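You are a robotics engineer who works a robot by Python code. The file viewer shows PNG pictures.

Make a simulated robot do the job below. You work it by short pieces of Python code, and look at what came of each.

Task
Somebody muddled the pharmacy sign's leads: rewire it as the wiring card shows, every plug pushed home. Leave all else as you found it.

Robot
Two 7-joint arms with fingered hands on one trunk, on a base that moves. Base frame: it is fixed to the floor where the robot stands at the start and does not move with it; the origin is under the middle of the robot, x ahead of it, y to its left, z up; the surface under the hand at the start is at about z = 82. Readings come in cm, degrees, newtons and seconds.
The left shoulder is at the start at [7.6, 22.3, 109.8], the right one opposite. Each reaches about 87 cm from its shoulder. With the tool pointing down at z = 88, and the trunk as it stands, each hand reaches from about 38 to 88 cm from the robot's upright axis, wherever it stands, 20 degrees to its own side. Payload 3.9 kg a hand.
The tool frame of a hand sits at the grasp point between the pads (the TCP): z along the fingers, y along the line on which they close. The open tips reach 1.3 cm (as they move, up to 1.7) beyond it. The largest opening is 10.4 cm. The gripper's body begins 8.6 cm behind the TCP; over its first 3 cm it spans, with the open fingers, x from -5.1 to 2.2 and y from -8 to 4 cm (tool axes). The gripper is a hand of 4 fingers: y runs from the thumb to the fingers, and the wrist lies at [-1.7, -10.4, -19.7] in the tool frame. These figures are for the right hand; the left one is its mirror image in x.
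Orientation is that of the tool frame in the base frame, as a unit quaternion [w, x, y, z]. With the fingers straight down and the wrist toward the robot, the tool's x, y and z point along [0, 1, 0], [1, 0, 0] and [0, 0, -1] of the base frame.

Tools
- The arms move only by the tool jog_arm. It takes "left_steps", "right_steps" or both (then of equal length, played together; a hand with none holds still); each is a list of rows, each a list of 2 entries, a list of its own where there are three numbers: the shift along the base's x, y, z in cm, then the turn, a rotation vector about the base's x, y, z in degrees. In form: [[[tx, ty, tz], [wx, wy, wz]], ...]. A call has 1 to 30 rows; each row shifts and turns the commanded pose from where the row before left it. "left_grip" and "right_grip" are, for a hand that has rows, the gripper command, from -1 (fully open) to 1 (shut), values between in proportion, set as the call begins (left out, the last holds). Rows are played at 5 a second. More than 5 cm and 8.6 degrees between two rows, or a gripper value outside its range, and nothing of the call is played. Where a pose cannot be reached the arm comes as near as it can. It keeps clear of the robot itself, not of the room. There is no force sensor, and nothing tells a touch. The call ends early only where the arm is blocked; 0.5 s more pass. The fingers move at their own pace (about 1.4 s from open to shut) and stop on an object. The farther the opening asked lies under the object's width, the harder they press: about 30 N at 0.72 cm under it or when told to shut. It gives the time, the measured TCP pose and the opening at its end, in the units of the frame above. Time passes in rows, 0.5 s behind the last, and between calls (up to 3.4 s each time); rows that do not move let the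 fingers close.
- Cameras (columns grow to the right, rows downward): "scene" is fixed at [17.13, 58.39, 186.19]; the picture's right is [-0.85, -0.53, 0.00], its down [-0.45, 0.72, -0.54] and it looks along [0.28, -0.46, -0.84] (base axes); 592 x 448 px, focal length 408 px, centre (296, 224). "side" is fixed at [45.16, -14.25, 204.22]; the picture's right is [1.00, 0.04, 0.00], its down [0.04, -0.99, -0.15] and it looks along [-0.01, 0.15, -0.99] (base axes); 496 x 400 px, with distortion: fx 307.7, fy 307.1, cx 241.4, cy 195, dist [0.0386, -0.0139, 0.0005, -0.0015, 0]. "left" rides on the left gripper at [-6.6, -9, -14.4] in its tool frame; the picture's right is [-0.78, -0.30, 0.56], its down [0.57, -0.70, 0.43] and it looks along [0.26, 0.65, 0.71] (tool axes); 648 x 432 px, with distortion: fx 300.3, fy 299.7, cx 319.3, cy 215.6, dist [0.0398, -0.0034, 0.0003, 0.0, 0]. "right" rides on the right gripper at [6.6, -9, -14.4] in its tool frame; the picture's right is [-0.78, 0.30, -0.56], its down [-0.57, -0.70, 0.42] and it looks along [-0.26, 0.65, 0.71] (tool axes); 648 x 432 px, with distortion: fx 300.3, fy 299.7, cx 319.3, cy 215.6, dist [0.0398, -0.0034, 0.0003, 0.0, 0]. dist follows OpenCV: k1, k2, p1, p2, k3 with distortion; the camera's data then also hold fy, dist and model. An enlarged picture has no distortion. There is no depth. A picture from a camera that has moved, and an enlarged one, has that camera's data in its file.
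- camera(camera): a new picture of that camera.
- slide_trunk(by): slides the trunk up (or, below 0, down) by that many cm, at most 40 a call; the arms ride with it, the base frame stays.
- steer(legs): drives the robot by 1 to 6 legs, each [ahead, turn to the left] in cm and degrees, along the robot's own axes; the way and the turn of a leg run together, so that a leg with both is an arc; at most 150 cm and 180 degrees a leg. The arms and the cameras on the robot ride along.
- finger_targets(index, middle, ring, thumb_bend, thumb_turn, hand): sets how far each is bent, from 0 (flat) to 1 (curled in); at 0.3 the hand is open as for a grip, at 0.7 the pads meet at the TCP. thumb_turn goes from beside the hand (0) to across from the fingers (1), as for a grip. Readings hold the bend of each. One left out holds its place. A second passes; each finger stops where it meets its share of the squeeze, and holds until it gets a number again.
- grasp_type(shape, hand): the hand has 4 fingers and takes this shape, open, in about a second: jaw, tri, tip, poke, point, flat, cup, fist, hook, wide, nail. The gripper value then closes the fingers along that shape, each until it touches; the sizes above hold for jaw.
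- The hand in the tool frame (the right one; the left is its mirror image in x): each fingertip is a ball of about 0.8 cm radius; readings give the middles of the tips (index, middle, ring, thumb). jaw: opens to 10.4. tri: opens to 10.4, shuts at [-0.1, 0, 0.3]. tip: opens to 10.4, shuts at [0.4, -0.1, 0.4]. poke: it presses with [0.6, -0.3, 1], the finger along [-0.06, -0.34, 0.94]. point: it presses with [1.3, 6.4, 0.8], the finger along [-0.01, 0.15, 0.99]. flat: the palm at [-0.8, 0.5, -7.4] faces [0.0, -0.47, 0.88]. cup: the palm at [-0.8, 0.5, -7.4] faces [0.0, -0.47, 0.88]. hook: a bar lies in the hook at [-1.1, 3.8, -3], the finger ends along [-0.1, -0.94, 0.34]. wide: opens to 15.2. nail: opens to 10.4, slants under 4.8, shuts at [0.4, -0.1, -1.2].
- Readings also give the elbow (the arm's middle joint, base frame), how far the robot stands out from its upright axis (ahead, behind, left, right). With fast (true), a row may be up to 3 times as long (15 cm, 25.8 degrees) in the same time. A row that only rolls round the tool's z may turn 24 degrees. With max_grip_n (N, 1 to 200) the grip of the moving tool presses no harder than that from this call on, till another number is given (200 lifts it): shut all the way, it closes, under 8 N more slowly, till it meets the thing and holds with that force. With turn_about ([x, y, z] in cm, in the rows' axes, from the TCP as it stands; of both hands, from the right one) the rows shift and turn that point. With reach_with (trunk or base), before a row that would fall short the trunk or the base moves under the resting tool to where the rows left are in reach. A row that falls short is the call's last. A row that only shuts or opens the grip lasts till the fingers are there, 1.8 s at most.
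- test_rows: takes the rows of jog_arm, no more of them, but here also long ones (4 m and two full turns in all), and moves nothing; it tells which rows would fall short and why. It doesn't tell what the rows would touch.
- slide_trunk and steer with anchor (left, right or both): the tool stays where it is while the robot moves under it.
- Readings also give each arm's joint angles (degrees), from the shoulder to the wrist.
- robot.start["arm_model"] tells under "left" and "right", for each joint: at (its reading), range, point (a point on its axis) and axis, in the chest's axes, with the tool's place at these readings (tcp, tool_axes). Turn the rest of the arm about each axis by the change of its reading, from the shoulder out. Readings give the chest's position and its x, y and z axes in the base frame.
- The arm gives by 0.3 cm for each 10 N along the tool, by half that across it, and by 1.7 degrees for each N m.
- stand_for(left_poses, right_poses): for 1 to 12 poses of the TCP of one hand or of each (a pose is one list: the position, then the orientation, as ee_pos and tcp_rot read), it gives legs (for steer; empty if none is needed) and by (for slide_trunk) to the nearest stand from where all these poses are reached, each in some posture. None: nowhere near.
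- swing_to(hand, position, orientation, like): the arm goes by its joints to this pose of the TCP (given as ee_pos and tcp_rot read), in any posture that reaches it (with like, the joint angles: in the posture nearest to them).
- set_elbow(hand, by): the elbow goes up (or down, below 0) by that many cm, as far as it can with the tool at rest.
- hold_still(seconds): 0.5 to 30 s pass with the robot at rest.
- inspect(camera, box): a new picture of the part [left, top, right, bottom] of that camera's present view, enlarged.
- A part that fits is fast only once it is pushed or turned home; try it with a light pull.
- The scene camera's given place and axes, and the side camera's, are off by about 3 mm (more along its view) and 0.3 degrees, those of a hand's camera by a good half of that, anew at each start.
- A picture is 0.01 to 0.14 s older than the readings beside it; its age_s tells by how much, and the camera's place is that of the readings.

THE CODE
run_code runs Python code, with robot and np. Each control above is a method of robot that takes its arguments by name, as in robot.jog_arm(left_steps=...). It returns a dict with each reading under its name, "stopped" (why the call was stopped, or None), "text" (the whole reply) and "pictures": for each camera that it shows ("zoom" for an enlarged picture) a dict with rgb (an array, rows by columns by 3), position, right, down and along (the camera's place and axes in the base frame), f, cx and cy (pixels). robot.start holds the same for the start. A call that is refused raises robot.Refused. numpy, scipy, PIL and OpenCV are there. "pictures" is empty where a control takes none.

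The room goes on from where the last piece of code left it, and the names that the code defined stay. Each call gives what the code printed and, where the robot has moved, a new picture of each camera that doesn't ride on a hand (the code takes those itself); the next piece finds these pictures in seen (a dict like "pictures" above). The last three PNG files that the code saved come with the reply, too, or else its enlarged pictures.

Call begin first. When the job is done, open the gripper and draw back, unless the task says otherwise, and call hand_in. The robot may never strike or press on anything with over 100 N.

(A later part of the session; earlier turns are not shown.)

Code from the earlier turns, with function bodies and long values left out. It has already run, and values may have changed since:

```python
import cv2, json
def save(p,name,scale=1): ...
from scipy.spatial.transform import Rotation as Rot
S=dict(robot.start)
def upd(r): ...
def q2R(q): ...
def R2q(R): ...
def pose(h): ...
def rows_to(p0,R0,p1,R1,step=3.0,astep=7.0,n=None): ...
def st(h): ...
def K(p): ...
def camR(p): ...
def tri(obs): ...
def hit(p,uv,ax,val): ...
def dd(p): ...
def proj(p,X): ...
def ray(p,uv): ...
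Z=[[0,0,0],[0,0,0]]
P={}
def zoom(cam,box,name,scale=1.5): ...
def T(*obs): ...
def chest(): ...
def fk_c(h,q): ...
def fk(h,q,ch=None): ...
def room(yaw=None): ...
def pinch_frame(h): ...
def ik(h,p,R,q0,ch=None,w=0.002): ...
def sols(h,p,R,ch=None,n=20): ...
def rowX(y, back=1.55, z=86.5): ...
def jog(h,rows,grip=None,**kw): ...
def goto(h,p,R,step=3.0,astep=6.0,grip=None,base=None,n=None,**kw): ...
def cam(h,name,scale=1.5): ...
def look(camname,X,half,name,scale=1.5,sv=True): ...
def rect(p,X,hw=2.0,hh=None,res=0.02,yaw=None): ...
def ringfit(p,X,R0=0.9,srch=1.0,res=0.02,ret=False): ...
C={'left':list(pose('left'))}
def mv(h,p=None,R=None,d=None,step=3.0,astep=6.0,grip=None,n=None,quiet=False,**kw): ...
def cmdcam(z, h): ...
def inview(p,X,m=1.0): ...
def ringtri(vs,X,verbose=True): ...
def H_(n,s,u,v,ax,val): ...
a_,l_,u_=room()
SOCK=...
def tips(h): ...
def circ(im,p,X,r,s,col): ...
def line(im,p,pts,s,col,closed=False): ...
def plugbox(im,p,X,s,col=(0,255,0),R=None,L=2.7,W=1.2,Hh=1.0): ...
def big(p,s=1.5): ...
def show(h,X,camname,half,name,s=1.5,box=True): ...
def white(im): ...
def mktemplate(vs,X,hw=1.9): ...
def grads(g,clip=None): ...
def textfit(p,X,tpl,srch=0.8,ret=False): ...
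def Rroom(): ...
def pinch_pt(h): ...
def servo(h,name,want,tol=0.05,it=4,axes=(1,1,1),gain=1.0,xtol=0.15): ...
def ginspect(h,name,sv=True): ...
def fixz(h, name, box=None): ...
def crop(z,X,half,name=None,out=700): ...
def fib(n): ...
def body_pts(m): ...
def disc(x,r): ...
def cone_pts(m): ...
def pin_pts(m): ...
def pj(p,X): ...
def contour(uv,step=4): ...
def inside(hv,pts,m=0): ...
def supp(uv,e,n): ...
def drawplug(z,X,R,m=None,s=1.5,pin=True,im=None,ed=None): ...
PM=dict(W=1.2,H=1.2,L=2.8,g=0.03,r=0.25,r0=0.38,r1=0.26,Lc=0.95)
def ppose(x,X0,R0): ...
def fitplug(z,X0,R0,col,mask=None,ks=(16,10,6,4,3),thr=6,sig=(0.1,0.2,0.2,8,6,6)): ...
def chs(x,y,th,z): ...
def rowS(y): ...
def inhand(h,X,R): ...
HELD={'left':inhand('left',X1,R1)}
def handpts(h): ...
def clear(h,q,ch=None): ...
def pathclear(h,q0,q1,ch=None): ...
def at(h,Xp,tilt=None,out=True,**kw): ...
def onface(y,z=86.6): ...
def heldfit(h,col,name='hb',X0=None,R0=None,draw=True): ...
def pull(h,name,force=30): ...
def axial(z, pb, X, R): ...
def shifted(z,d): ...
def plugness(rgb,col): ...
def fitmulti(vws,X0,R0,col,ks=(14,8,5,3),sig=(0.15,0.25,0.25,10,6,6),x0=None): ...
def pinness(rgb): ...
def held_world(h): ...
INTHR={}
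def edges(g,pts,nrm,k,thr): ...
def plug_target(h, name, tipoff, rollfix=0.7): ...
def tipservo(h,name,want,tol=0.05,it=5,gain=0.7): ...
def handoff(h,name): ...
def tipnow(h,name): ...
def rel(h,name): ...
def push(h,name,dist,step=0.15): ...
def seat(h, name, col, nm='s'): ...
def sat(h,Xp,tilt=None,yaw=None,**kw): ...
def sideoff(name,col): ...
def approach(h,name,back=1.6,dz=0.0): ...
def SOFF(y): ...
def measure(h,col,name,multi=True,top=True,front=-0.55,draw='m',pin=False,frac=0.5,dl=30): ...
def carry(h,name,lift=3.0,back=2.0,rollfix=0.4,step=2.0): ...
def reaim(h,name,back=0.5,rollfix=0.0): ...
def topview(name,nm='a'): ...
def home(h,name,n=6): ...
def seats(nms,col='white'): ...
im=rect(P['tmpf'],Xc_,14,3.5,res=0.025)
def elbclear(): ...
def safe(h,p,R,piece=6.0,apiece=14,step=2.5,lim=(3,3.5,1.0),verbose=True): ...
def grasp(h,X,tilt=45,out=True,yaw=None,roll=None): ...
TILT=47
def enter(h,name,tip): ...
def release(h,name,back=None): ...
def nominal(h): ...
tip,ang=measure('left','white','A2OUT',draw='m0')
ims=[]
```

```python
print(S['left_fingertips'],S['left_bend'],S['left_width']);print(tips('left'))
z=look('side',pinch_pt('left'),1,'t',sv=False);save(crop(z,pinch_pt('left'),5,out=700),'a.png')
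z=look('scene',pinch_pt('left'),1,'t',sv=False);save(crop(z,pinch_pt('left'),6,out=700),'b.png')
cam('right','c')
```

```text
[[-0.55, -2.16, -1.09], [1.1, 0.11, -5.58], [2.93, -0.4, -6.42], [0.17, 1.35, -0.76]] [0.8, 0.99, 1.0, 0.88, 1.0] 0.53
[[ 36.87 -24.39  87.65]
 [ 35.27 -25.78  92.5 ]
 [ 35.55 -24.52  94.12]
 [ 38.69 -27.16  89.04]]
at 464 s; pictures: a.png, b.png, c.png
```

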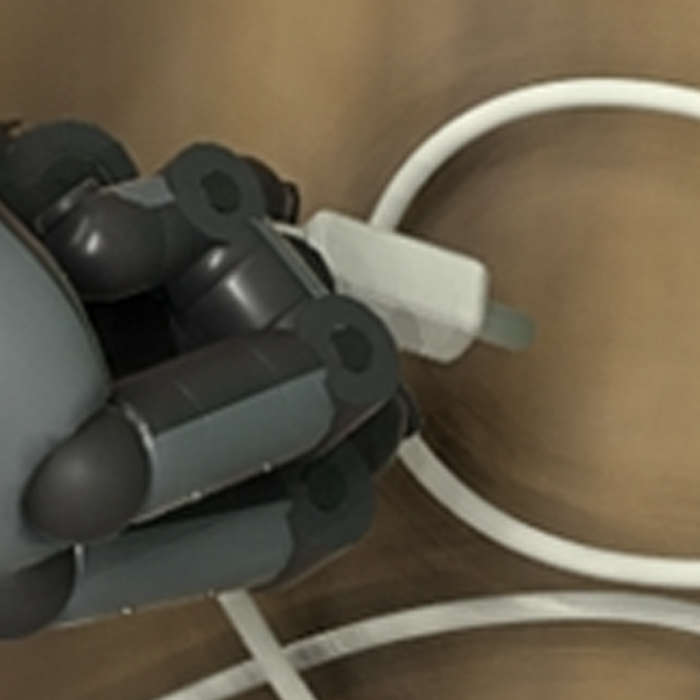

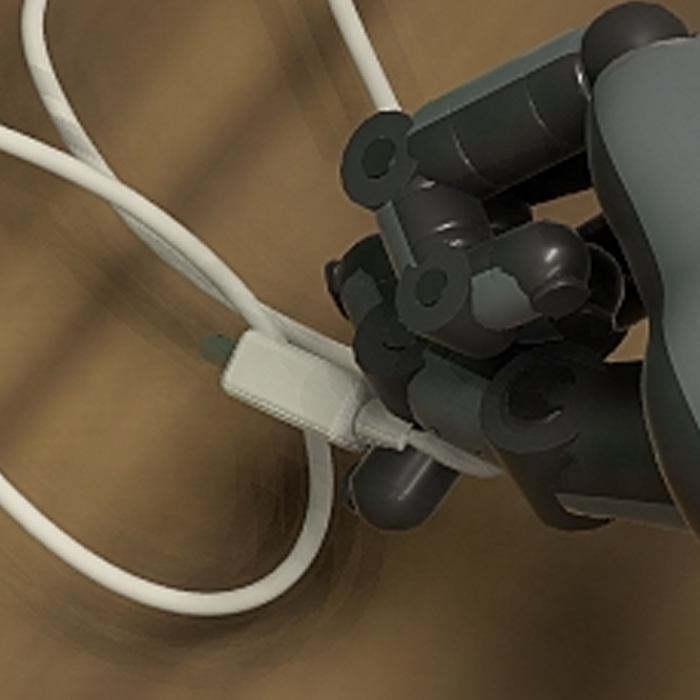

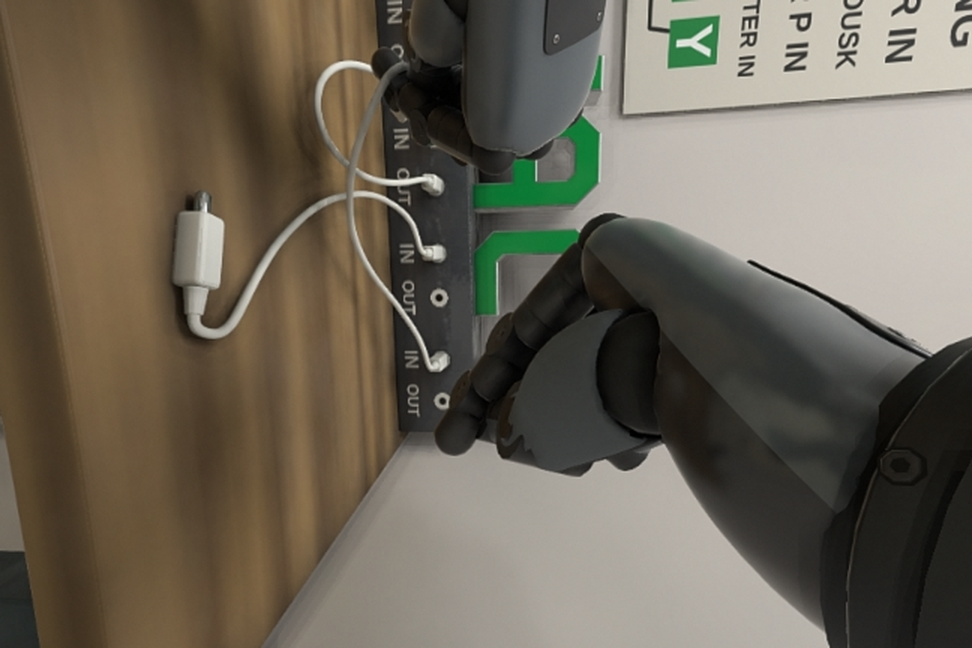

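```python
mv('left',d=[-3,-1.3,0],step=1);mv('left',d=[0,0,-4.3],step=1)
print(tips('left'))
ims=[look('side',[36,-29,83],8,'t',sv=False)['rgb']]
upd(robot.jog_arm(left_steps=[Z],left_grip=0.3,max_grip_n=12));upd(robot.jog_arm(left_steps=[Z,Z,Z]));print(S['left_fingertips'],S['left_width']);HELD['left']=None
ims.append(look('side',[36,-29,83],8,'t',sv=False)['rgb'])
save(np.hstack(ims),'a.png',1.4)
look('left',pinch_pt('left'),5,'b');cam('right','c')
```

```text
mv left at [ 35.66 -27.23  87.91] err [ 0.33 -0.01  0.1 ] ang [-0.12 -0.1  -0.1 ] elb [10.46, 14.29, 89.21] j [ 21.  12. -50.  99. -34. -60.  17.] w 0.46
 mv left at [ 35.65 -27.15  83.56] err [0.32 0.07 0.05] ang [-0.04 -0.16  0.05] elb [10.24, 15.06, 88.93] j [ 20.  12. -52.  94. -38. -55.  23.] w 0.45
[[ 33.8  -25.52  83.23]
 [ 32.21 -26.92  88.08]
 [ 32.49 -25.65  89.7 ]
 [ 35.64 -28.29  84.62]]
[[-0.89, 2.49, 0.45], [1.09, -0.31, -4.68], [2.97, -0.64, -5.32], [-0.04, -2.73, 0.2]] 3.62
at 469 s; pictures: scene, side, a.png, b.png, c.png
```

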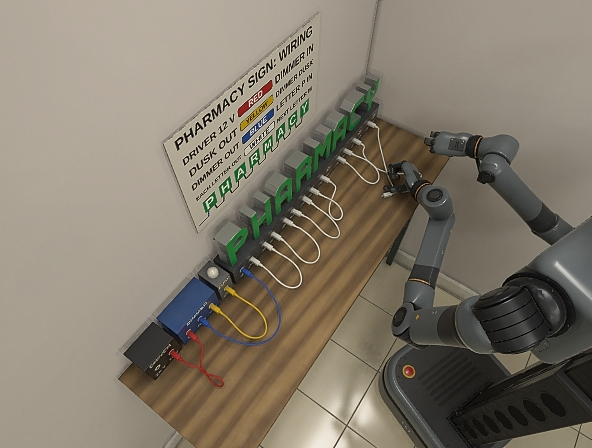

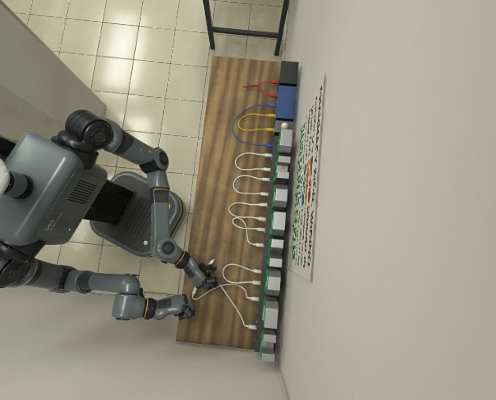

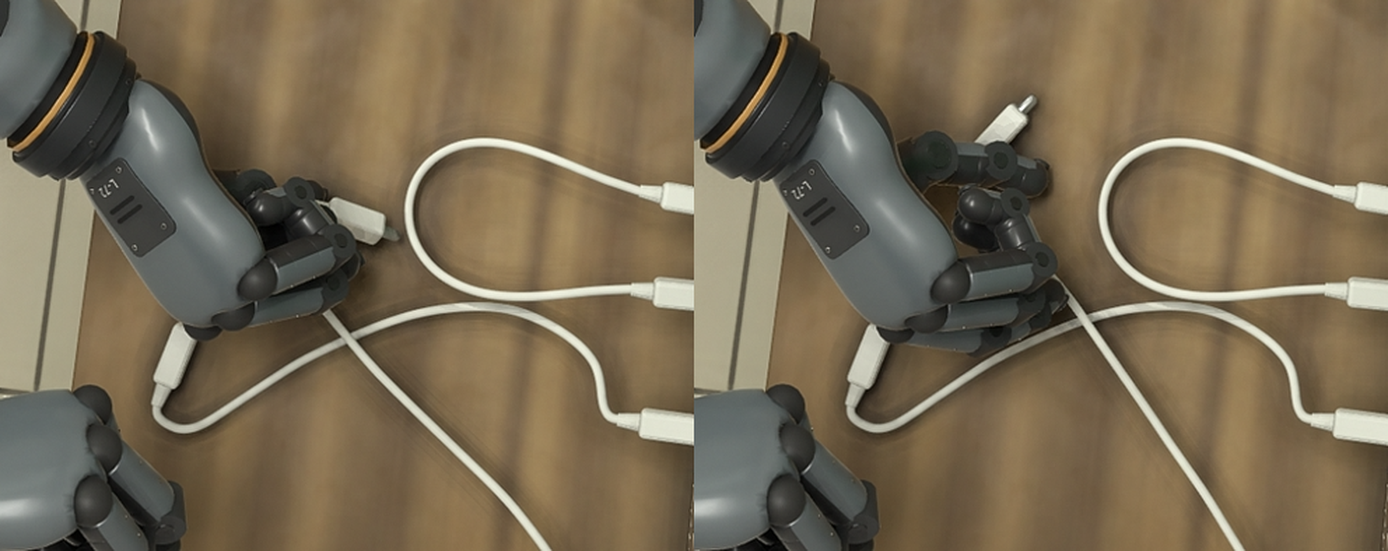

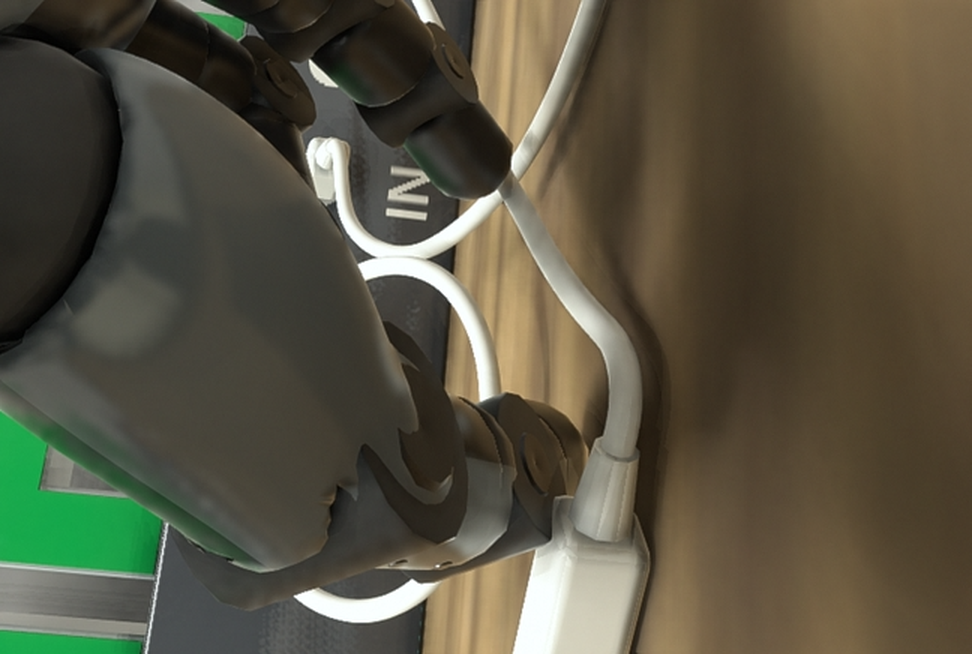

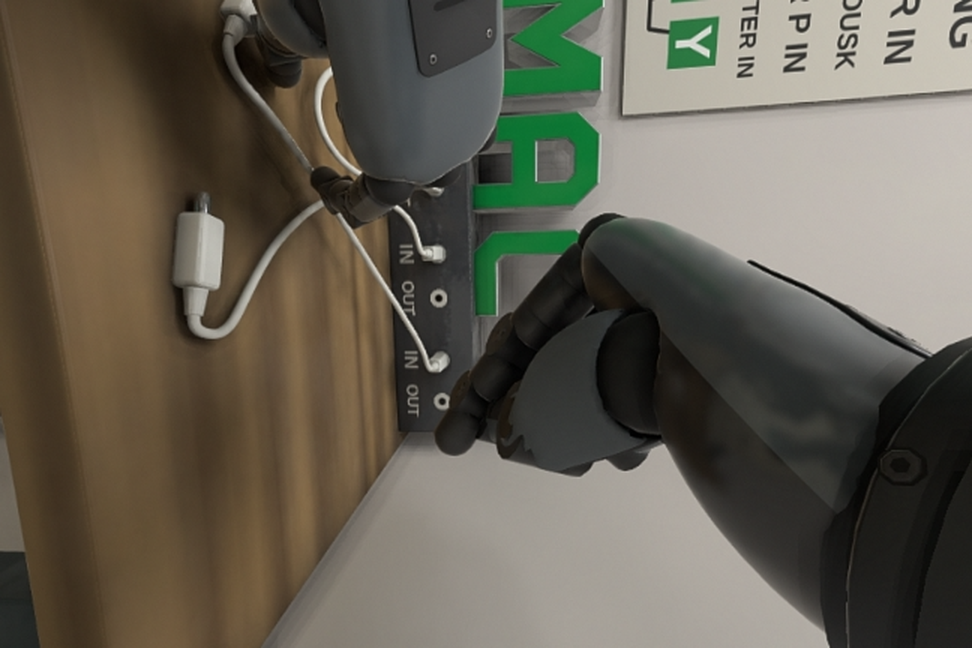

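```python
import inspect as _i
print(st('left')); print(st('right'))
```

```text
left [35.72, -27.16, 84.17] [0.083, 0.887, 0.222, 0.397] w 3.62 j [19.9, 12.5, -51.5, 94.3, -37.4, -55.1, 22.2] elb [10.22, 15.15, 89.03] t 468.7
None
right [28.82, -39.74, 92.6] [0.411, 0.468, 0.775, -0.109] w 0.35 j [2.6, 13.3, -18.4, 125.4, 4.6, -55.7, -42.6] elb [-19.94, -30.13, 87.29] t 468.7
None
at 469 s; pictures: none, as the robot has not moved
```

```python
print(tips('left'))
```

```text
[[ 36.35 -29.77  84.08]
 [ 32.79 -26.52  87.94]
 [ 33.31 -25.38  89.51]
 [ 34.95 -24.75  83.13]]
at 469 s; pictures: none, as the robot has not moved
```

```python
C['left']=list(pose('left'))
mv('left',d=[0,0,2],step=0.7)
mv('left',d=[0,0,8],step=2)
z=look('side',[38,-28,83],18,'top1')
cam('left','l1')
```

```text
mv left at [ 35.49 -27.3   85.62] err [-0.23 -0.14 -0.55] ang [0.01 0.24 0.13] elb [10.33, 14.81, 89.2] j [ 20.  12. -51.  96. -36. -57.  20.] w 3.72
 mv left at [ 35.38 -27.32  93.87] err [-0.34 -0.16 -0.3 ] ang [0.01 0.24 0.13] elb [13.49, 13.46, 91.05] j [ 28.  14. -50. 106. -26. -68.  13.] w 3.68
at 471 s; pictures: scene, side, top1.png, l1.png
```

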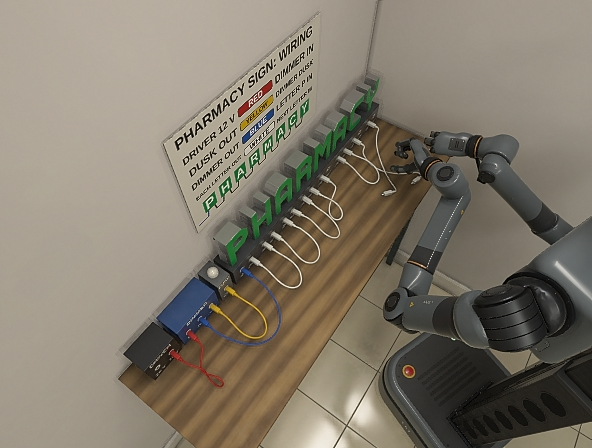

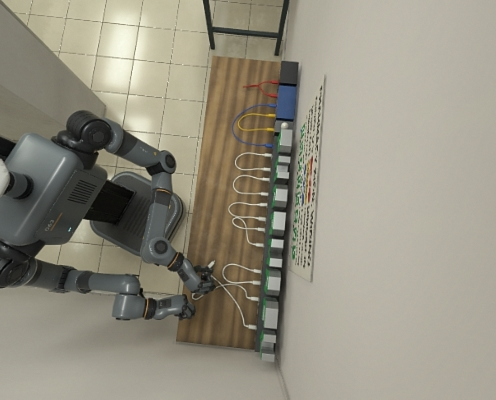

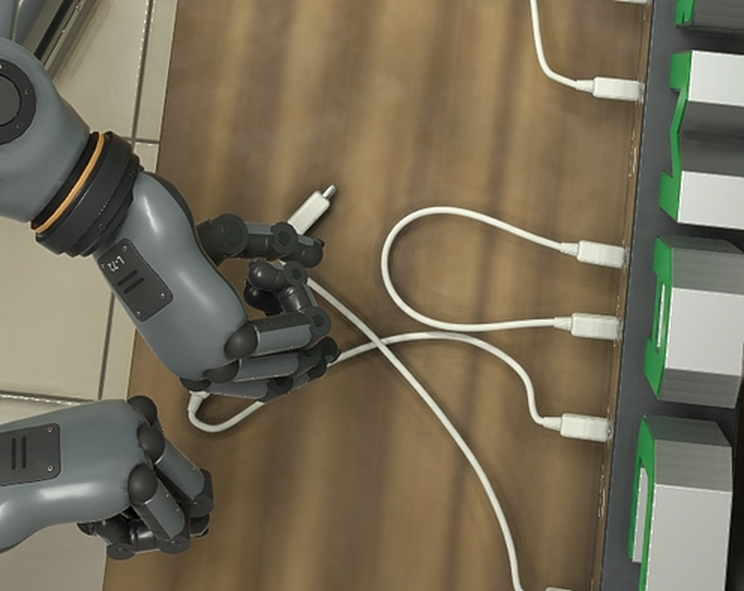

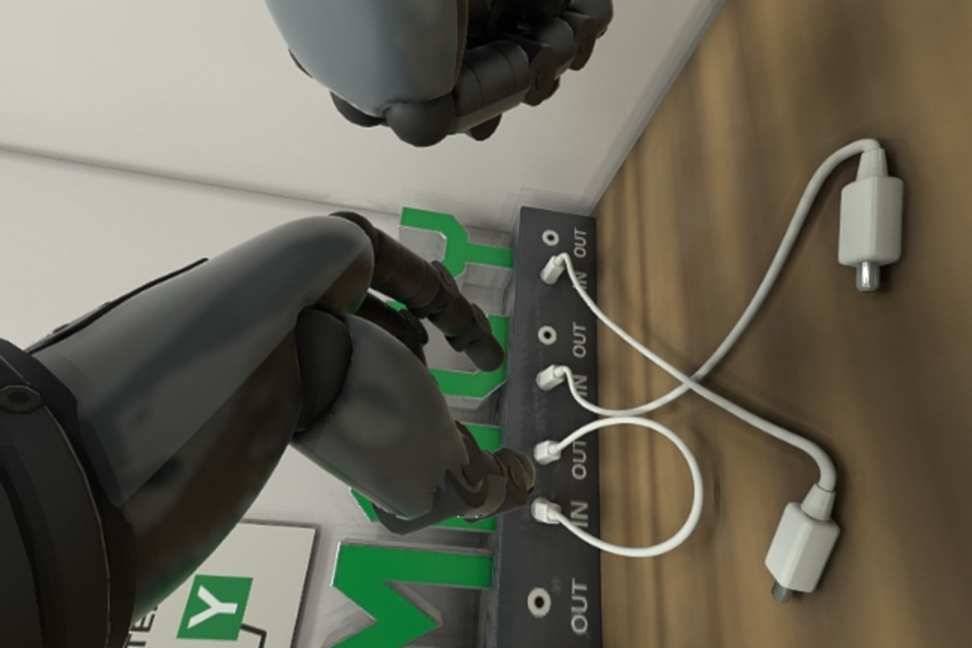

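```python
q0=np.array(S['right_joint angles'],float)
for q1 in ([35,13,-16,124,5,-56,-43],[35,13,-16,124,20,19,-28],[30,10,-25,124,5,-20,-40]):
  print(q1)
  for s in np.linspace(0,1,5):
    q=q0+(np.array(q1)-q0)*s;p,R,pts,_=fk('right',q);print('  ',p.round(1),'elb',pts[3].round(1),'wr',pts[5].round(1),clear('right',q).round(1))
for yaw in (47,35,20):
  for tilt in (47,42):
    p,R=grasp('left',[34.6,-22.4,83.0],tilt,True,yaw);q,e=ik('left',p,R,S['left_joint angles'],w=0.01);print(yaw,tilt,q.round(),round(e,2),clear('left',q).round(1),fk('left',q)[2][3].round(1))
print([ (j['range']) for j in robot.start['arm_model']['left']['joints']] if 'joints' in robot.start['arm_model']['left'] else robot.start['arm_model']['left'])
```

```text
[35, 13, -16, 124, 5, -56, -43]
   [ 28.8 -39.7  92.7] elb [-19.8 -30.1  87.4] wr [ 10.2 -35.5 104.2] [26.9  7.8  9. ]
   [ 32.1 -39.3  99.8] elb [-15.8 -31.7  88.2] wr [ 12.1 -35.2 108.8] [23.7  8.3 15.5]
   [ 34.4 -38.4 107.2] elb [-11.8 -33.   89.7] wr [ 13.4 -34.5 113.6] [21.5  9.3 17.3]
   [ 35.8 -37.1 114.8] elb [ -8.1 -34.1  91.6] wr [ 14.1 -33.5 118.4] [20.2  9.8 20.7]
   [ 36.3 -35.2 122.5] elb [ -4.5 -34.9  94.1] wr [ 14.2 -32.3 123.3] [20.   9.2 23.6]
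[35, 13, -16, 124, 20, 19, -28]
   [ 28.8 -39.7  92.7] elb [-19.8 -30.1  87.4] wr [ 10.2 -35.5 104.2] [26.9  7.8  9. ]
   [ 34.5 -36.8 105.9] elb [-15.8 -31.7  88.2] wr [ 12.3 -35.2 108.5] [21.8 10.2 17.6]
   [ 35.2 -33.1 119.9] elb [-11.8 -33.   89.7] wr [ 14.  -34.6 113. ] [22.5 10.7 24.2]
   [ 31.1 -29.5 132.7] elb [ -8.1 -34.1  91.6] wr [ 15.1 -33.7 117.8] [26.6  9.8 24.8]
   [ 23.3 -26.7 142.7] elb [ -4.5 -34.9  94.1] wr [ 15.6 -32.4 122.6] [33.2  9.2 23.6]
[30, 10, -25, 124, 5, -20, -40]
   [ 28.8 -39.7  92.7] elb [-19.8 -30.1  87.4] wr [ 10.2 -35.5 104.2] [26.9  7.8  9. ]
   [ 33.4 -36.6 101.3] elb [-16.2 -31.   88. ] wr [ 12.2 -33.9 107.8] [22.6 10.7 16.1]
   [ 36.1 -32.7 110.4] elb [-12.7 -31.7  89. ] wr [ 13.8 -32.1 111.5] [20.6 11.9 18.7]
   [ 36.7 -28.2 119.5] elb [ -9.3 -32.3  90.3] wr [ 14.9 -30.  115.2] [20.9 11.6 24. ]
   [ 35.3 -23.2 128.1] elb [ -6.1 -32.6  92.1] wr [ 15.5 -27.7 118.9] [23.4 11.4 24.4]
47 47 [ 27.   2. -55.  80. -47. -91.  43.] 0.02 [21.9 20.7  0. ] [10.   8.7 90.3]
47 42 [ 25.   2. -53.  84. -45. -89.  43.] 0.02 [21.9 21.4  0. ] [ 9.5  9.2 89.9]
35 47 [ 22.   9. -56.  90. -46. -81.  38.] 0.01 [22.4 21.7  0. ] [ 9.9 12.6 89.3]
35 42 [ 21.   8. -53.  92. -43. -79.  36.] 0.01 [22.4 22.3  0. ] [ 9.4 12.9 89.1]
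20 47 [ 18.  16. -55.  99. -42. -66.  30.] 0.01 [23.1 23.5  0. ] [ 9.9 17.4 89. ]
20 42 [ 17.  16. -52. 101. -37. -66.  28.] 0.01 [22.5 23.9  0. ] [ 9.5 17.4 88.8]
{'at': [17.79, 55.29, 10.17, 130.86, 54.71, -102.76, 32.28], 'range': [[-66.0, 170.0], [-23.0, 147.0], [-147.0, 147.0], [2.0, 144.0], [-164.0, 164.0], [-115.0, 115.0], [-172.0, 172.0]], 'point': [[6.98, 15.35, 0.01], [7.61, 22.27, 0.1], [9.7, 29.31, -4.52], [17.26, 45.76, -14.05], [25.3, 41.93, -7.08], [40.12, 35.08, 10.47], [43.43, 35.07, 6.08]], 'axis': [[0.0, -0.9553, -0.2956], [0.9521, -0.0903, 0.2921], [-0.2405, -0.8109, 0.5335], [0.3538, -0.585, -0.7298], [-0.5262, 0.5205, -0.6724], [-0.4268, -0.8456, -0.3206], [-0.6011, 0.0004, 0.7992]], 'slides': [False, False, False, False, False, False, False], 'tcp': [50.55, 33.39, -9.19], 'tool_axes': [[0.0, 1.0, -0.0005], [1.0, 0.0, -0.0009], [-0.0009, -0.0005, -1.0]]}
at 471 s; pictures: none, as the robot has not moved
```

```python
upd(robot.grasp_type(shape='tip',hand='right'))
C['right']=list(pose('right'))
q0=np.array(S['right_joint angles'],float);q1=np.array([35,13,-16,122,20,19,-28.])
try:
  for s in np.linspace(0,1,9)[1:]:
    p,R,pts,_=fk('right',q0+(q1-q0)*s)
    safe('right',p,R)
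except Exception as e: print('ERR',e)
st('right');st('left')
```

```text
safe right [ 32.1  -38.59  99.14] elb [-17.49, -30.89, 87.56] j [  7.  13. -18. 125.   7. -48. -41.] clear [23.77  8.7  14.09]
 safe right [ 34.61 -36.95 105.55] elb [-15.49, -31.8, 88.1] j [ 11.  13. -17. 125.   9. -38. -40.] clear [21.76  9.97 17.43]
 safe right [ 35.69 -35.31 112.46] elb [-13.46, -32.18, 88.66] j [ 15.  12. -17. 125.  12. -29. -39.] clear [21.31 11.01 20.98]
 safe right [ 35.58 -33.48 119.39] elb [-11.53, -32.43, 89.53] j [ 19.  12. -16. 125.  15. -20. -38.] clear [22.15 11.21 24.02]
 safe right [ 34.51 -31.58 125.98] elb [-9.82, -33.37, 90.42] j [ 23.  12. -16. 124.  18. -11. -37.] clear [24.1  10.57 24.12]
  elbow down [-8.11, -31.88, 90.36]
 safe right [ 32.19 -30.04 132.06] elb [-7.76, -33.04, 91.16] j [ 27.  10. -13. 128.  45.  -7. -60.] clear [25.71 10.92 24.39]
  elbow down [-6.99, -32.33, 91.38]
  elbow down [-7.1, -34.06, 91.83]
  elbow down [-6.69, -34.78, 92.48]
 safe right [ 28.96 -28.28 137.42] elb [-6.01, -34.65, 92.68] j [ 31.  13. -16. 123.  20.   8. -32.] clear [28.26  9.33 24.56]
  elbow down [-4.94, -31.63, 92.4]
 safe right [ 24.82 -27.12 141.74] elb [-2.75, -30.15, 93.34] j [ 35.   2. -12. 117. -11.  21.  -2.] clear [31.82 13.78 21.99]
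right [24.82, -27.12, 141.74] [0.777, 0.221, 0.332, 0.487] w 9.84 j [34.7, 2.5, -12.1, 116.7, -11.4, 21.1, -1.9] elb [-2.75, -30.15, 93.34] t 509.8
left [35.4, -27.36, 93.86] [0.082, 0.887, 0.223, 0.395] w 3.68 j [27.6, 13.4, -49.8, 105.7, -26.4, -68.4, 13.2] elb [13.54, 13.27, 91.09] t 509.8
at 510 s; pictures: scene, side
```

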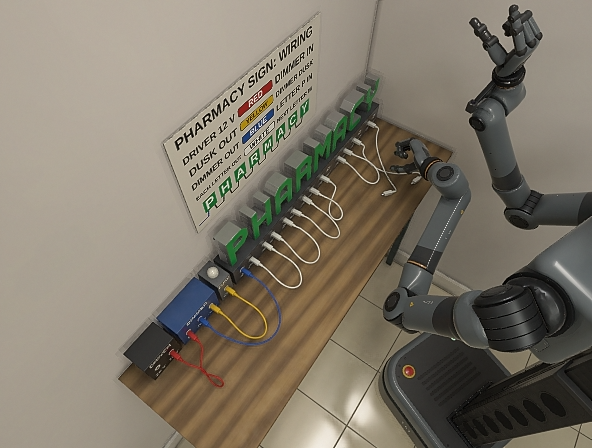

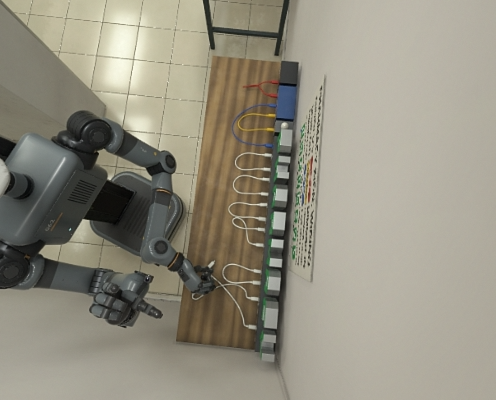

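```python
z=look('left',[35,-22,82.7],3,'lb',scale=1.5)
zs=look('side',[35,-22,82.7],1,'lbs',sv=False)
q=crop(shifted(zs,SOFF(-22)),[35,-22,82.7],4,'lbq',out=700);save(q,'lbq.png')
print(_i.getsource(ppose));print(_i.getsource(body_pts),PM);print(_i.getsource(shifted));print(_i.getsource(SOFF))
print(z['rgb'].shape)
```

```text
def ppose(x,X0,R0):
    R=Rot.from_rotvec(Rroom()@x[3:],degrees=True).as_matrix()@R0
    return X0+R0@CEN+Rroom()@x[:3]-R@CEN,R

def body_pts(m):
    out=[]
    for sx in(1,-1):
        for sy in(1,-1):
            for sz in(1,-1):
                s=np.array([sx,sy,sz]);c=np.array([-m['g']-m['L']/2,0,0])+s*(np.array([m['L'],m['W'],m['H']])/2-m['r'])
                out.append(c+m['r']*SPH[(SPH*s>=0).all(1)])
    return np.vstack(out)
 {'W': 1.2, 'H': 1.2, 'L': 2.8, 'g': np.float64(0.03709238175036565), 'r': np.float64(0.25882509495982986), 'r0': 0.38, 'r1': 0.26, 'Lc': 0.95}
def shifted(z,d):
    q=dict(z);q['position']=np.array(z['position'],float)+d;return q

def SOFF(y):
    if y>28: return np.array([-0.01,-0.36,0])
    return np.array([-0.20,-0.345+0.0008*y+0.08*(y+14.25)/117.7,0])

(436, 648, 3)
at 510 s; pictures: lb.png, lbq.png
```

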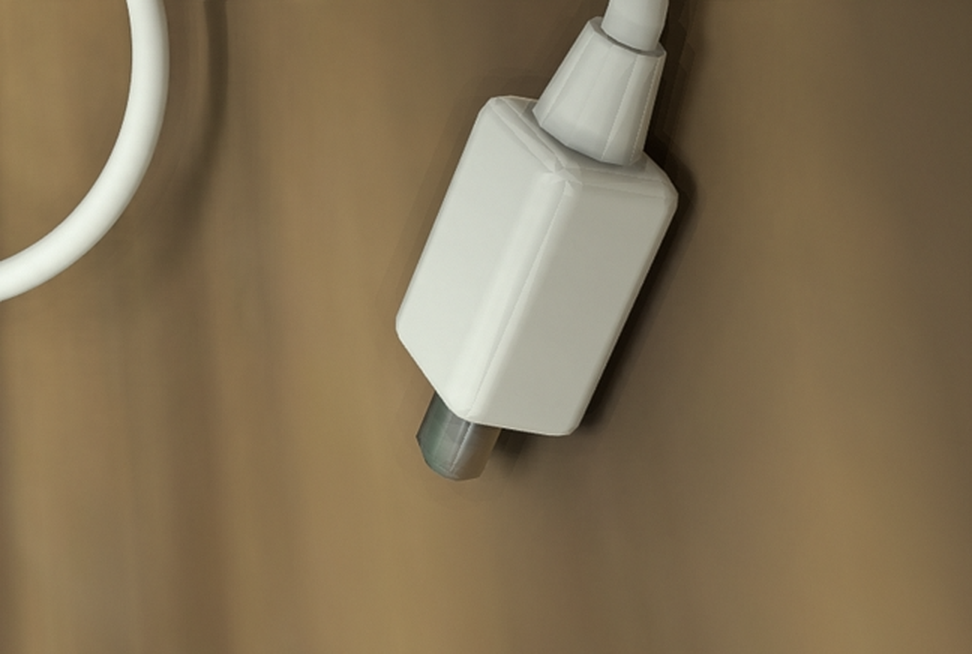

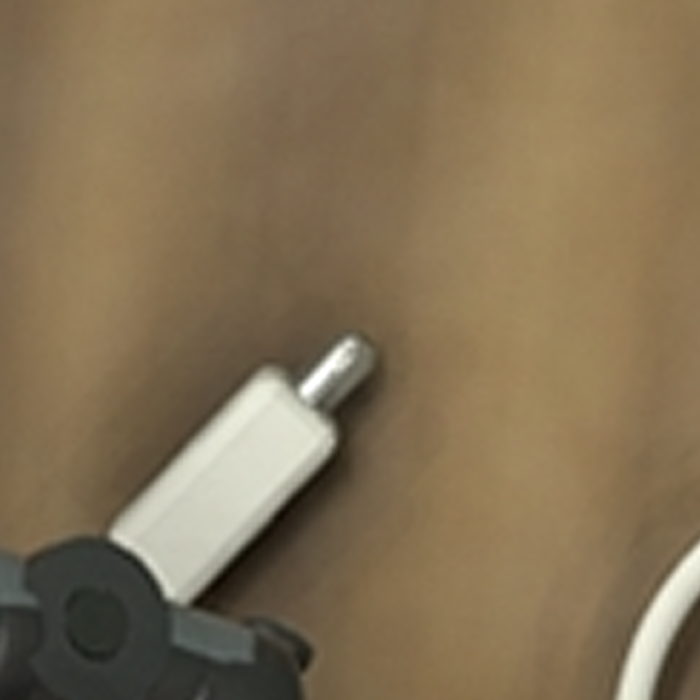

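```python
def Rhead(yaw,roll=0,pitch=0):
    a,l,u=room(yaw);R=np.array([a,l,u]).T
    return R@Rot.from_euler('yx',[pitch,roll],degrees=True).as_matrix()
def angs(R):
    ax=R[:,0];return np.degrees([np.arcsin(R[2,1]),-np.arcsin(ax[2]),np.arctan2(ax[1],ax[0])])
zq=shifted(P['lbs'],SOFF(-22));z=P['lb']
Xf,res=tri([(P['lbq'],(312,402)),(z,(478/1.5,392/1.5))]);print(Xf,res)
g=plugness(z['rgb'],'white');gs=plugness(zq['rgb'],'white');INTHR.clear()
vws=[(z,g,lambda z,pb,X,R:axial(z,pb,X,R)<5,5,1.0),(zq,gs,lambda z,pb,X,R:(axial(z,pb,X,R)>-2.2)&(axial(z,pb,X,R)<-0.3),4,0.4)]
rs=[]
for ro in(-30,-15,0,15,30):
    r=fitmulti(vws,Xf,Rhead(46,ro),'white',ks=(25,14,8,5,3),sig=(0.5,0.5,0.5,20,20,20));rs.append(r);print(ro,r[0],angs(r[1]),round(r[4]))
X1,R1=max(rs,key=lambda r:r[4])[:2]
save(np.hstack([drawplug(z,X1,R1),cv2.resize(drawplug(P['lbq'],X1,R1,s=1),(654,654))]),'m.png')
```

```text
[ 34.62 -22.64  82.95] [0.05, 0.05]
-30 [ 34.5  -22.74  83.01] [-12.81   3.09  46.24] 254
-15 [ 34.54 -22.72  82.91] [-21.05   6.5   45.88] 118
0 [ 34.61 -22.75  83.  ] [-1.32  2.92 43.52] 208
15 [ 34.56 -22.73  83.06] [13.59  1.14 44.99] 186
30 [ 34.52 -22.74  83.06] [17.7   1.94 45.76] 251
at 510 s; pictures: m.png
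```

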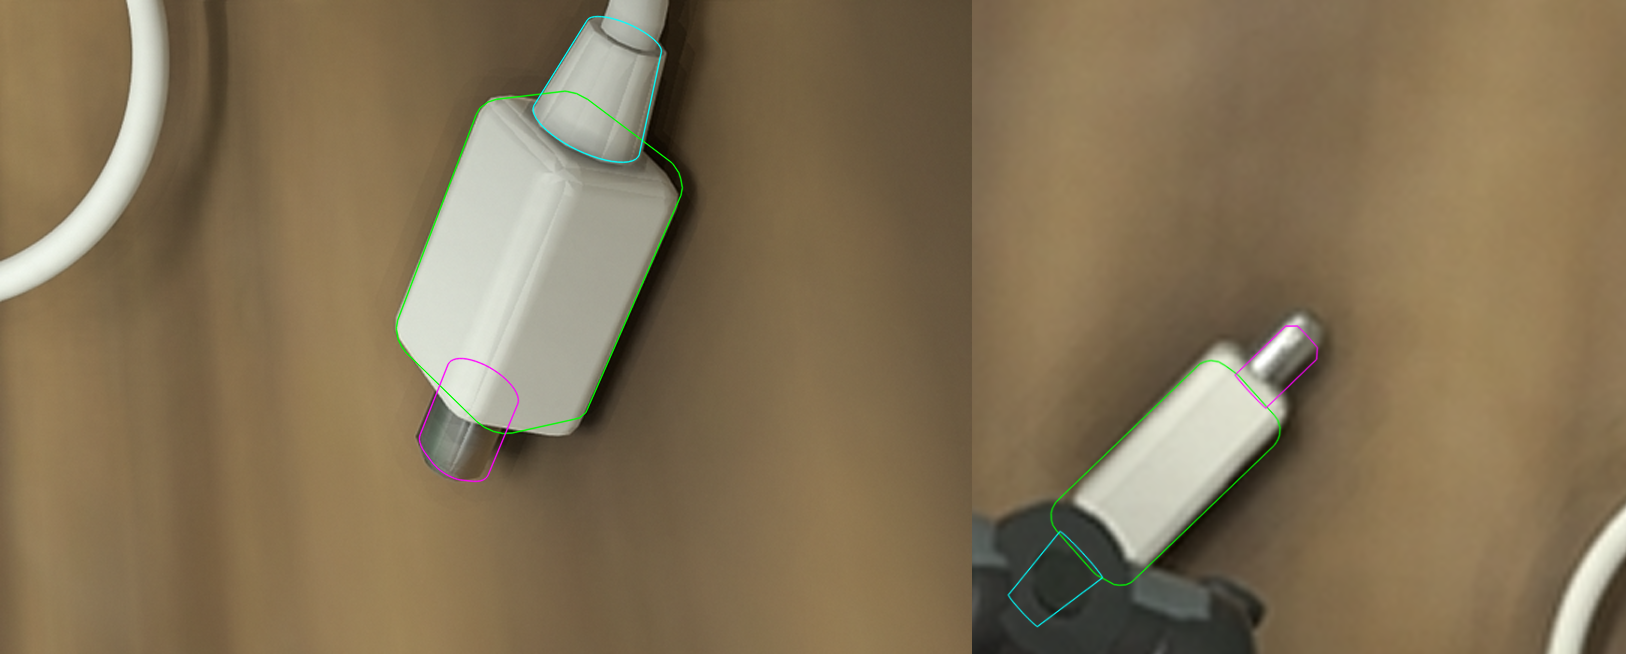

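```python
X1,R1=rs[4][:2]
aH,lH,_=room(46)
Xp=X1-aH*1.6;Xp[2]=83.05
upd(robot.jog_arm(left_steps=[Z],left_grip=0.5))
p,R=grasp('left',Xp+u_*7,TILT,True,46,roll=0);safe('left',p,R)
p,R=grasp('left',Xp+u_*2.6,TILT,True,46,roll=0);safe('left',p,R,step=1.2)
print(tips('left'),pinch_pt('left'),S['left_width'])
z=look('left',Xp+u_*1.0,4,'lb',sv=False)
g=plugness(z['rgb'],'white');INTHR.clear()
im=drawplug(z,X1,R1)
for t in tips('left')[[0,3]]: circ(im,z,t,0.8,1.5,(255,255,0))
save(im,'m.png')
zs=look('side',Xp,1,'lbs',sv=False)
q=crop(shifted(zs,SOFF(-22)),Xp,5,'lbq',out=700);save(drawplug(q,X1,R1,s=1),'lbq.png')
```

```text
low a turn about the tool's z of: [170.0, 0.0]
trunk travel left (down, up): [-60.7, 33.3]
robot x, y, heading: [-17.51, 0.13, -24.9]
stands out: [61.0, 23.5, 29.4, 28.6]
chest position: [-18.06, -0.05, 115.6]
chest axes: [[0.9054, -0.4245, -0.0003], [0.4245, 0.9054, 0.0004], [0.0001, -0.0005, 1.0]]
Traceback (most recent call last):
  File "code113", line 6, in <module>
    p,R=grasp('left',Xp+u_*7,TILT,True,46,roll=0);safe('left',p,R)
                                                  ~~~~^^^^^^^^^^^^
  File "code91", line 16, in safe
    if r.get('stopped') or np.linalg.norm(pose(h)[0]-pi)>0.9: print(r['text'][-300:]);raise RuntimeError('stopped')
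                                                                                      ^^^^^^^^^^^^^^^^^^^^^^^^^^^^^
RuntimeError: stopped
at 513 s; pictures: scene, side
```

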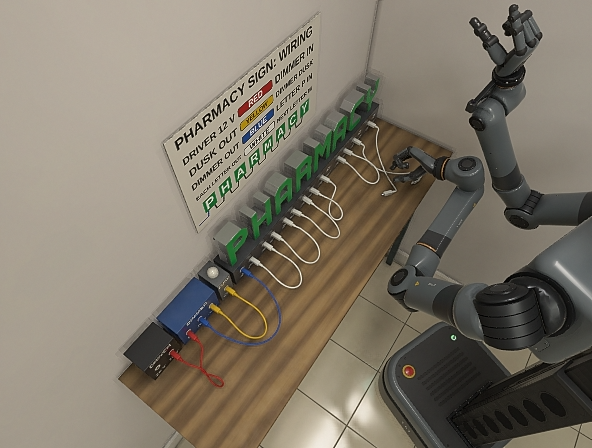

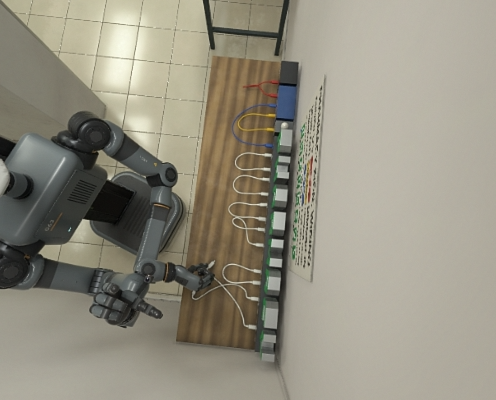

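```python
print(S['text']);print(C['left'][0],pose('left')[0],p,Rot.from_matrix(pose('left')[1]@R.T).as_rotvec(degrees=True))
```

```text
clock: 0.0
left_ee_pos: [50.59, 33.33, 100.4]
left_tcp_rot: [0.0, 0.707, 0.708, -0.001]
left_width: 10.37
left_shape: jaw
left_bend: [0.3, 0.3, 0.3, 0.3, 0.98]
left_fingertips: [[-1.18, 5.89, 0.32], [1.15, 6.01, 0.35], [3.48, 6.03, 0.03], [0.01, -6.03, 0.08]]
left_joint angles: [17.8, 55.3, 10.2, 130.9, 54.7, -102.8, 32.3]
left_elbow: [17.33, 46.13, 95.62]
right_ee_pos: [49.29, -11.48, 106.73]
right_tcp_rot: [0.0, 0.707, 0.707, 0.0]
right_width: 10.36
right_shape: jaw
right_bend: [0.3, 0.3, 0.3, 0.3, 0.98]
right_fingertips: [[1.24, 5.91, 0.4], [-1.13, 6.01, 0.39], [-3.45, 5.89, -0.05], [0.01, -5.91, 0.22]]
right_joint angles: [73.6, 68.9, -36.9, 115.3, -106.5, 96.9, -123.0]
right_elbow: [27.92, -43.68, 114.42]
trunk travel left (down, up): [-55.0, 39.0]
robot x, y, heading: [-0.12, 0.24, 0.1]
stands out: [58.3, 23.5, 53.8, 50.9]
chest position: [0.03, 0.03, 109.82]
chest axes: [[1.0, 0.0, -0.0002], [0.0, 1.0, 0.0], [0.0002, 0.0, 1.0]]
[ 33.42 -23.85  90.56] [ 33.99 -24.9   91.18] [ 33.42 -23.85  90.56] [ -1.87  -0.98 -10.49]
at 513 s; pictures: none, as the robot has not moved
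```

```python
st('left');C['left']=list(pose('left'))
for yaw,tilt,dz in[(46,47,7),(46,47,0),(46,40,0),(40,47,0),(35,47,0)]:
    p,R=grasp('left',Xp+u_*dz,tilt,True,yaw,roll=0)
    r=robot.test_rows(left_steps=rows_to(*C['left'],p,R,2.5,4,None));print(yaw,tilt,dz,r['text'][:600]);print()
```

```text
left [33.99, -24.9, 91.18] [-0.046, 0.827, 0.4, 0.393] w 2.6 j [36.4, 7.7, -57.9, 93.3, -31.1, -95.4, 30.6] elb [14.89, 8.63, 93.11] t 513.2
46 47 7 left hand would fall short: row 1, 2, 3 (row 1: the arm would meet the other arm; short by 0.4 cm and 4.0 degrees; the last pose is in reach with the trunk moved by 5.0 cm; with reach_with the robot looks for a place from which the rows are in reach)
left fingertips at the last pose, as now bent (base frame): [[34.9, -25.4, 90.0], [31.0, -25.4, 94.3], [30.8, -24.4, 96.1], [31.7, -22.6, 89.8]]

46 47 0 every row is in reach
left fingertips at the last pose, as now bent (base frame): [[34.9, -25.4, 83.0], [31.1, -25.4, 87.4], [30.8, -24.4, 89.2], [31.7, -22.6, 82.9]]

46 40 0 every row is in reach
left fingertips at the last pose, as now bent (base frame): [[34.9, -25.4, 83.0], [31.4, -25.0, 87.6], [31.3, -23.8, 89.3], [31.7, -22.6, 82.8]]

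40 47 0 every row is in reach
left fingertips at the last pose, as now bent (base frame): [[34.7, -25.5, 83.0], [30.9, -25.2, 87.4], [30.8, -24.1, 89.2], [31.9, -22.4, 82.9]]

35 47 0 every row is in reach
left fingertips at the last pose, as now bent (base frame): [[34.6, -25.6, 83.0], [30.8, -25.0, 87.4], [30.8, -23.9, 89.2], [32.0, -22.3, 82.9]]
at 513 s; pictures: scene, side
```

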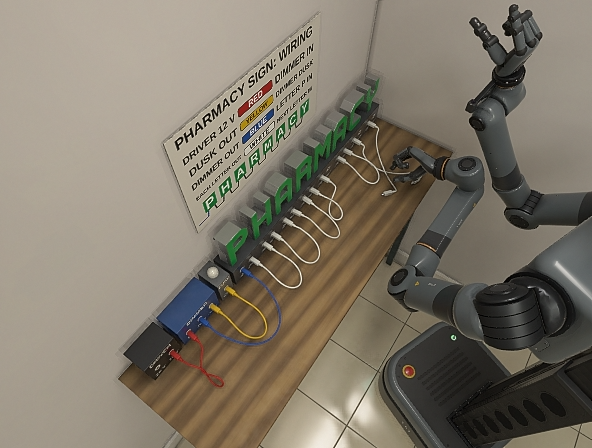

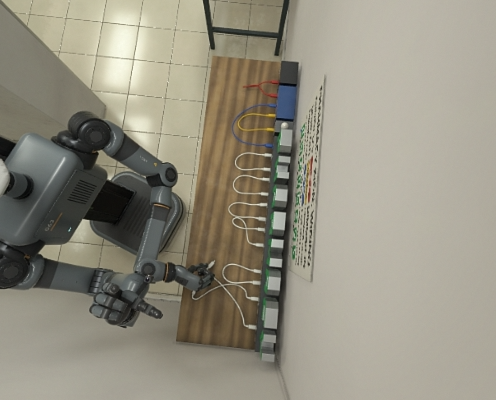

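```python
p,R=grasp('left',Xp+u_*2.6,TILT,True,45,roll=0);safe('left',p,R,step=1.2)
print(tips('left'),pinch_pt('left'),S['left_width'])
z=look('left',Xp+u_*1.0,4,'lb',sv=False)
im=drawplug(z,X1,R1)
for t in tips('left')[[0,3]]: circ(im,z,t,0.8,1.5,(255,255,0))
save(im,'m.png')
zs=look('side',Xp,1,'lbs',sv=False)
q=crop(shifted(zs,SOFF(-22)),Xp,5,'lbq',out=700);save(drawplug(q,X1,R1,s=1),'lbq.png')
```

```text
safe left [ 33.43 -23.95  86.13] elb [13.01, 6.97, 92.41] j [ 35.   3. -59.  83. -34. -99.  38.] clear [23.18 18.59  2.72]
[[ 34.92 -25.41  85.73]
 [ 31.02 -25.42  90.03]
 [ 30.95 -24.32  91.72]
 [ 31.83 -22.57  85.51]] [ 33.41 -23.99  85.62] 2.6
at 515 s; pictures: scene, side, m.png, lbq.png
```

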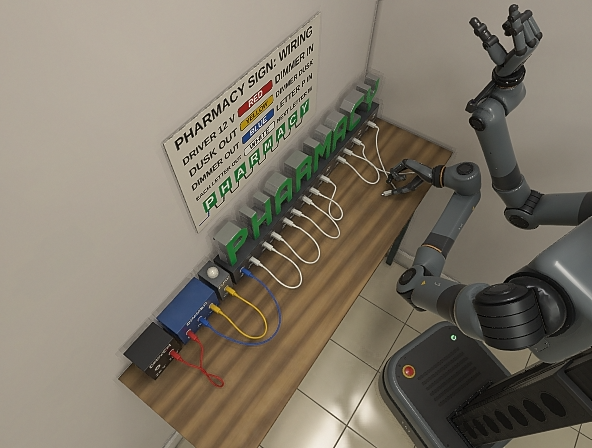

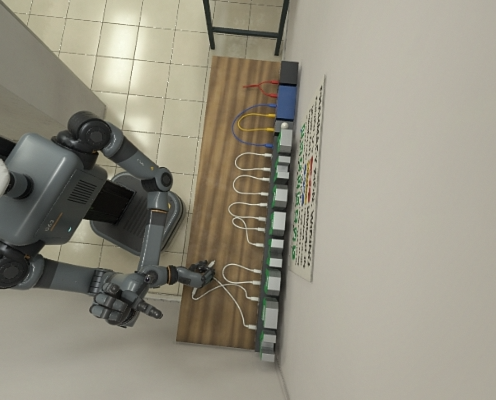

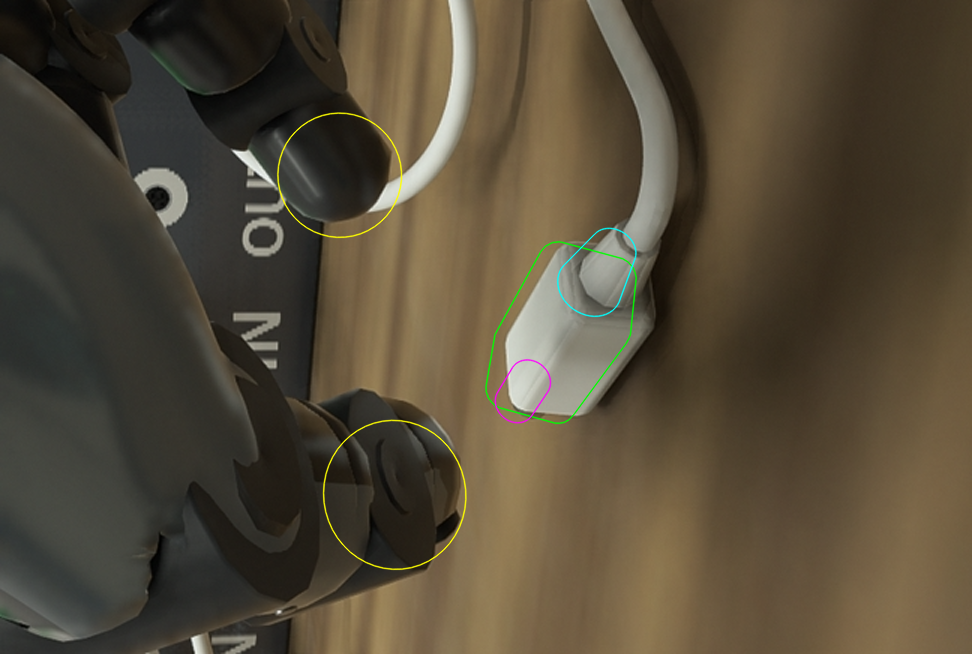

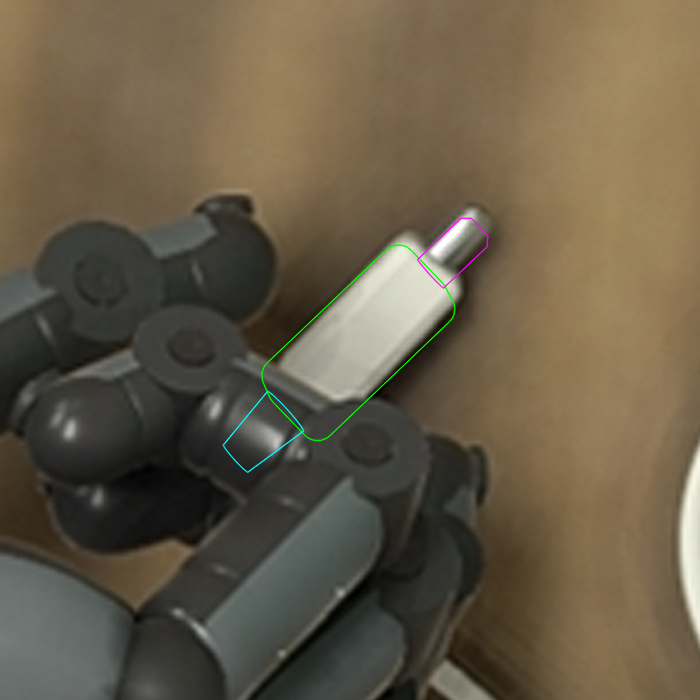

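```python
z=P['lb'];zq=shifted(P['lbs'],SOFF(-22))
g=plugness(z['rgb'],'white');gs=plugness(zq['rgb'],'white');INTHR.clear()
vws=[(z,g,lambda z,pb,X,R:axial(z,pb,X,R)<50,5,1.0),(zq,gs,lambda z,pb,X,R:(axial(z,pb,X,R)>-1.8)&(axial(z,pb,X,R)<-0.3),4,0.4)]
rs=[]
for ro in(-15,0,15,30):
  for dz in (82.7,82.85):
    r=fitmulti(vws,np.array([34.6,-22.65,dz]),Rhead(46,ro),'white',ks=(14,8,5,3),sig=(0.3,0.3,0.3,20,5,5));rs.append(r);print(ro,r[0],angs(r[1]),round(r[4]))
X2,R2=max(rs,key=lambda r:r[4])[:2]
save(np.hstack([drawplug(z,X2,R2),cv2.resize(drawplug(P['lbq'],X2,R2,s=1),(654,654))]),'m.png')
```

```text
-15 [ 34.56 -22.71  82.88] [-15.36  -0.41  45.97] 103
-15 [ 34.61 -22.67  82.86] [-15.06   0.08  45.86] 103
0 [ 34.47 -22.83  82.87] [ 2.41  1.62 44.2 ] 167
0 [ 34.43 -22.84  82.89] [ 0.59  1.12 44.81] 164
15 [ 34.44 -22.82  82.9 ] [14.62  0.23 45.88] 153
15 [ 34.44 -22.82  82.9 ] [14.9   0.32 45.91] 161
30 [ 34.42 -22.85  82.86] [16.9   2.11 45.73] 132
30 [ 34.46 -22.83  82.87] [17.54  1.38 45.66] 133
at 515 s; pictures: m.png
```

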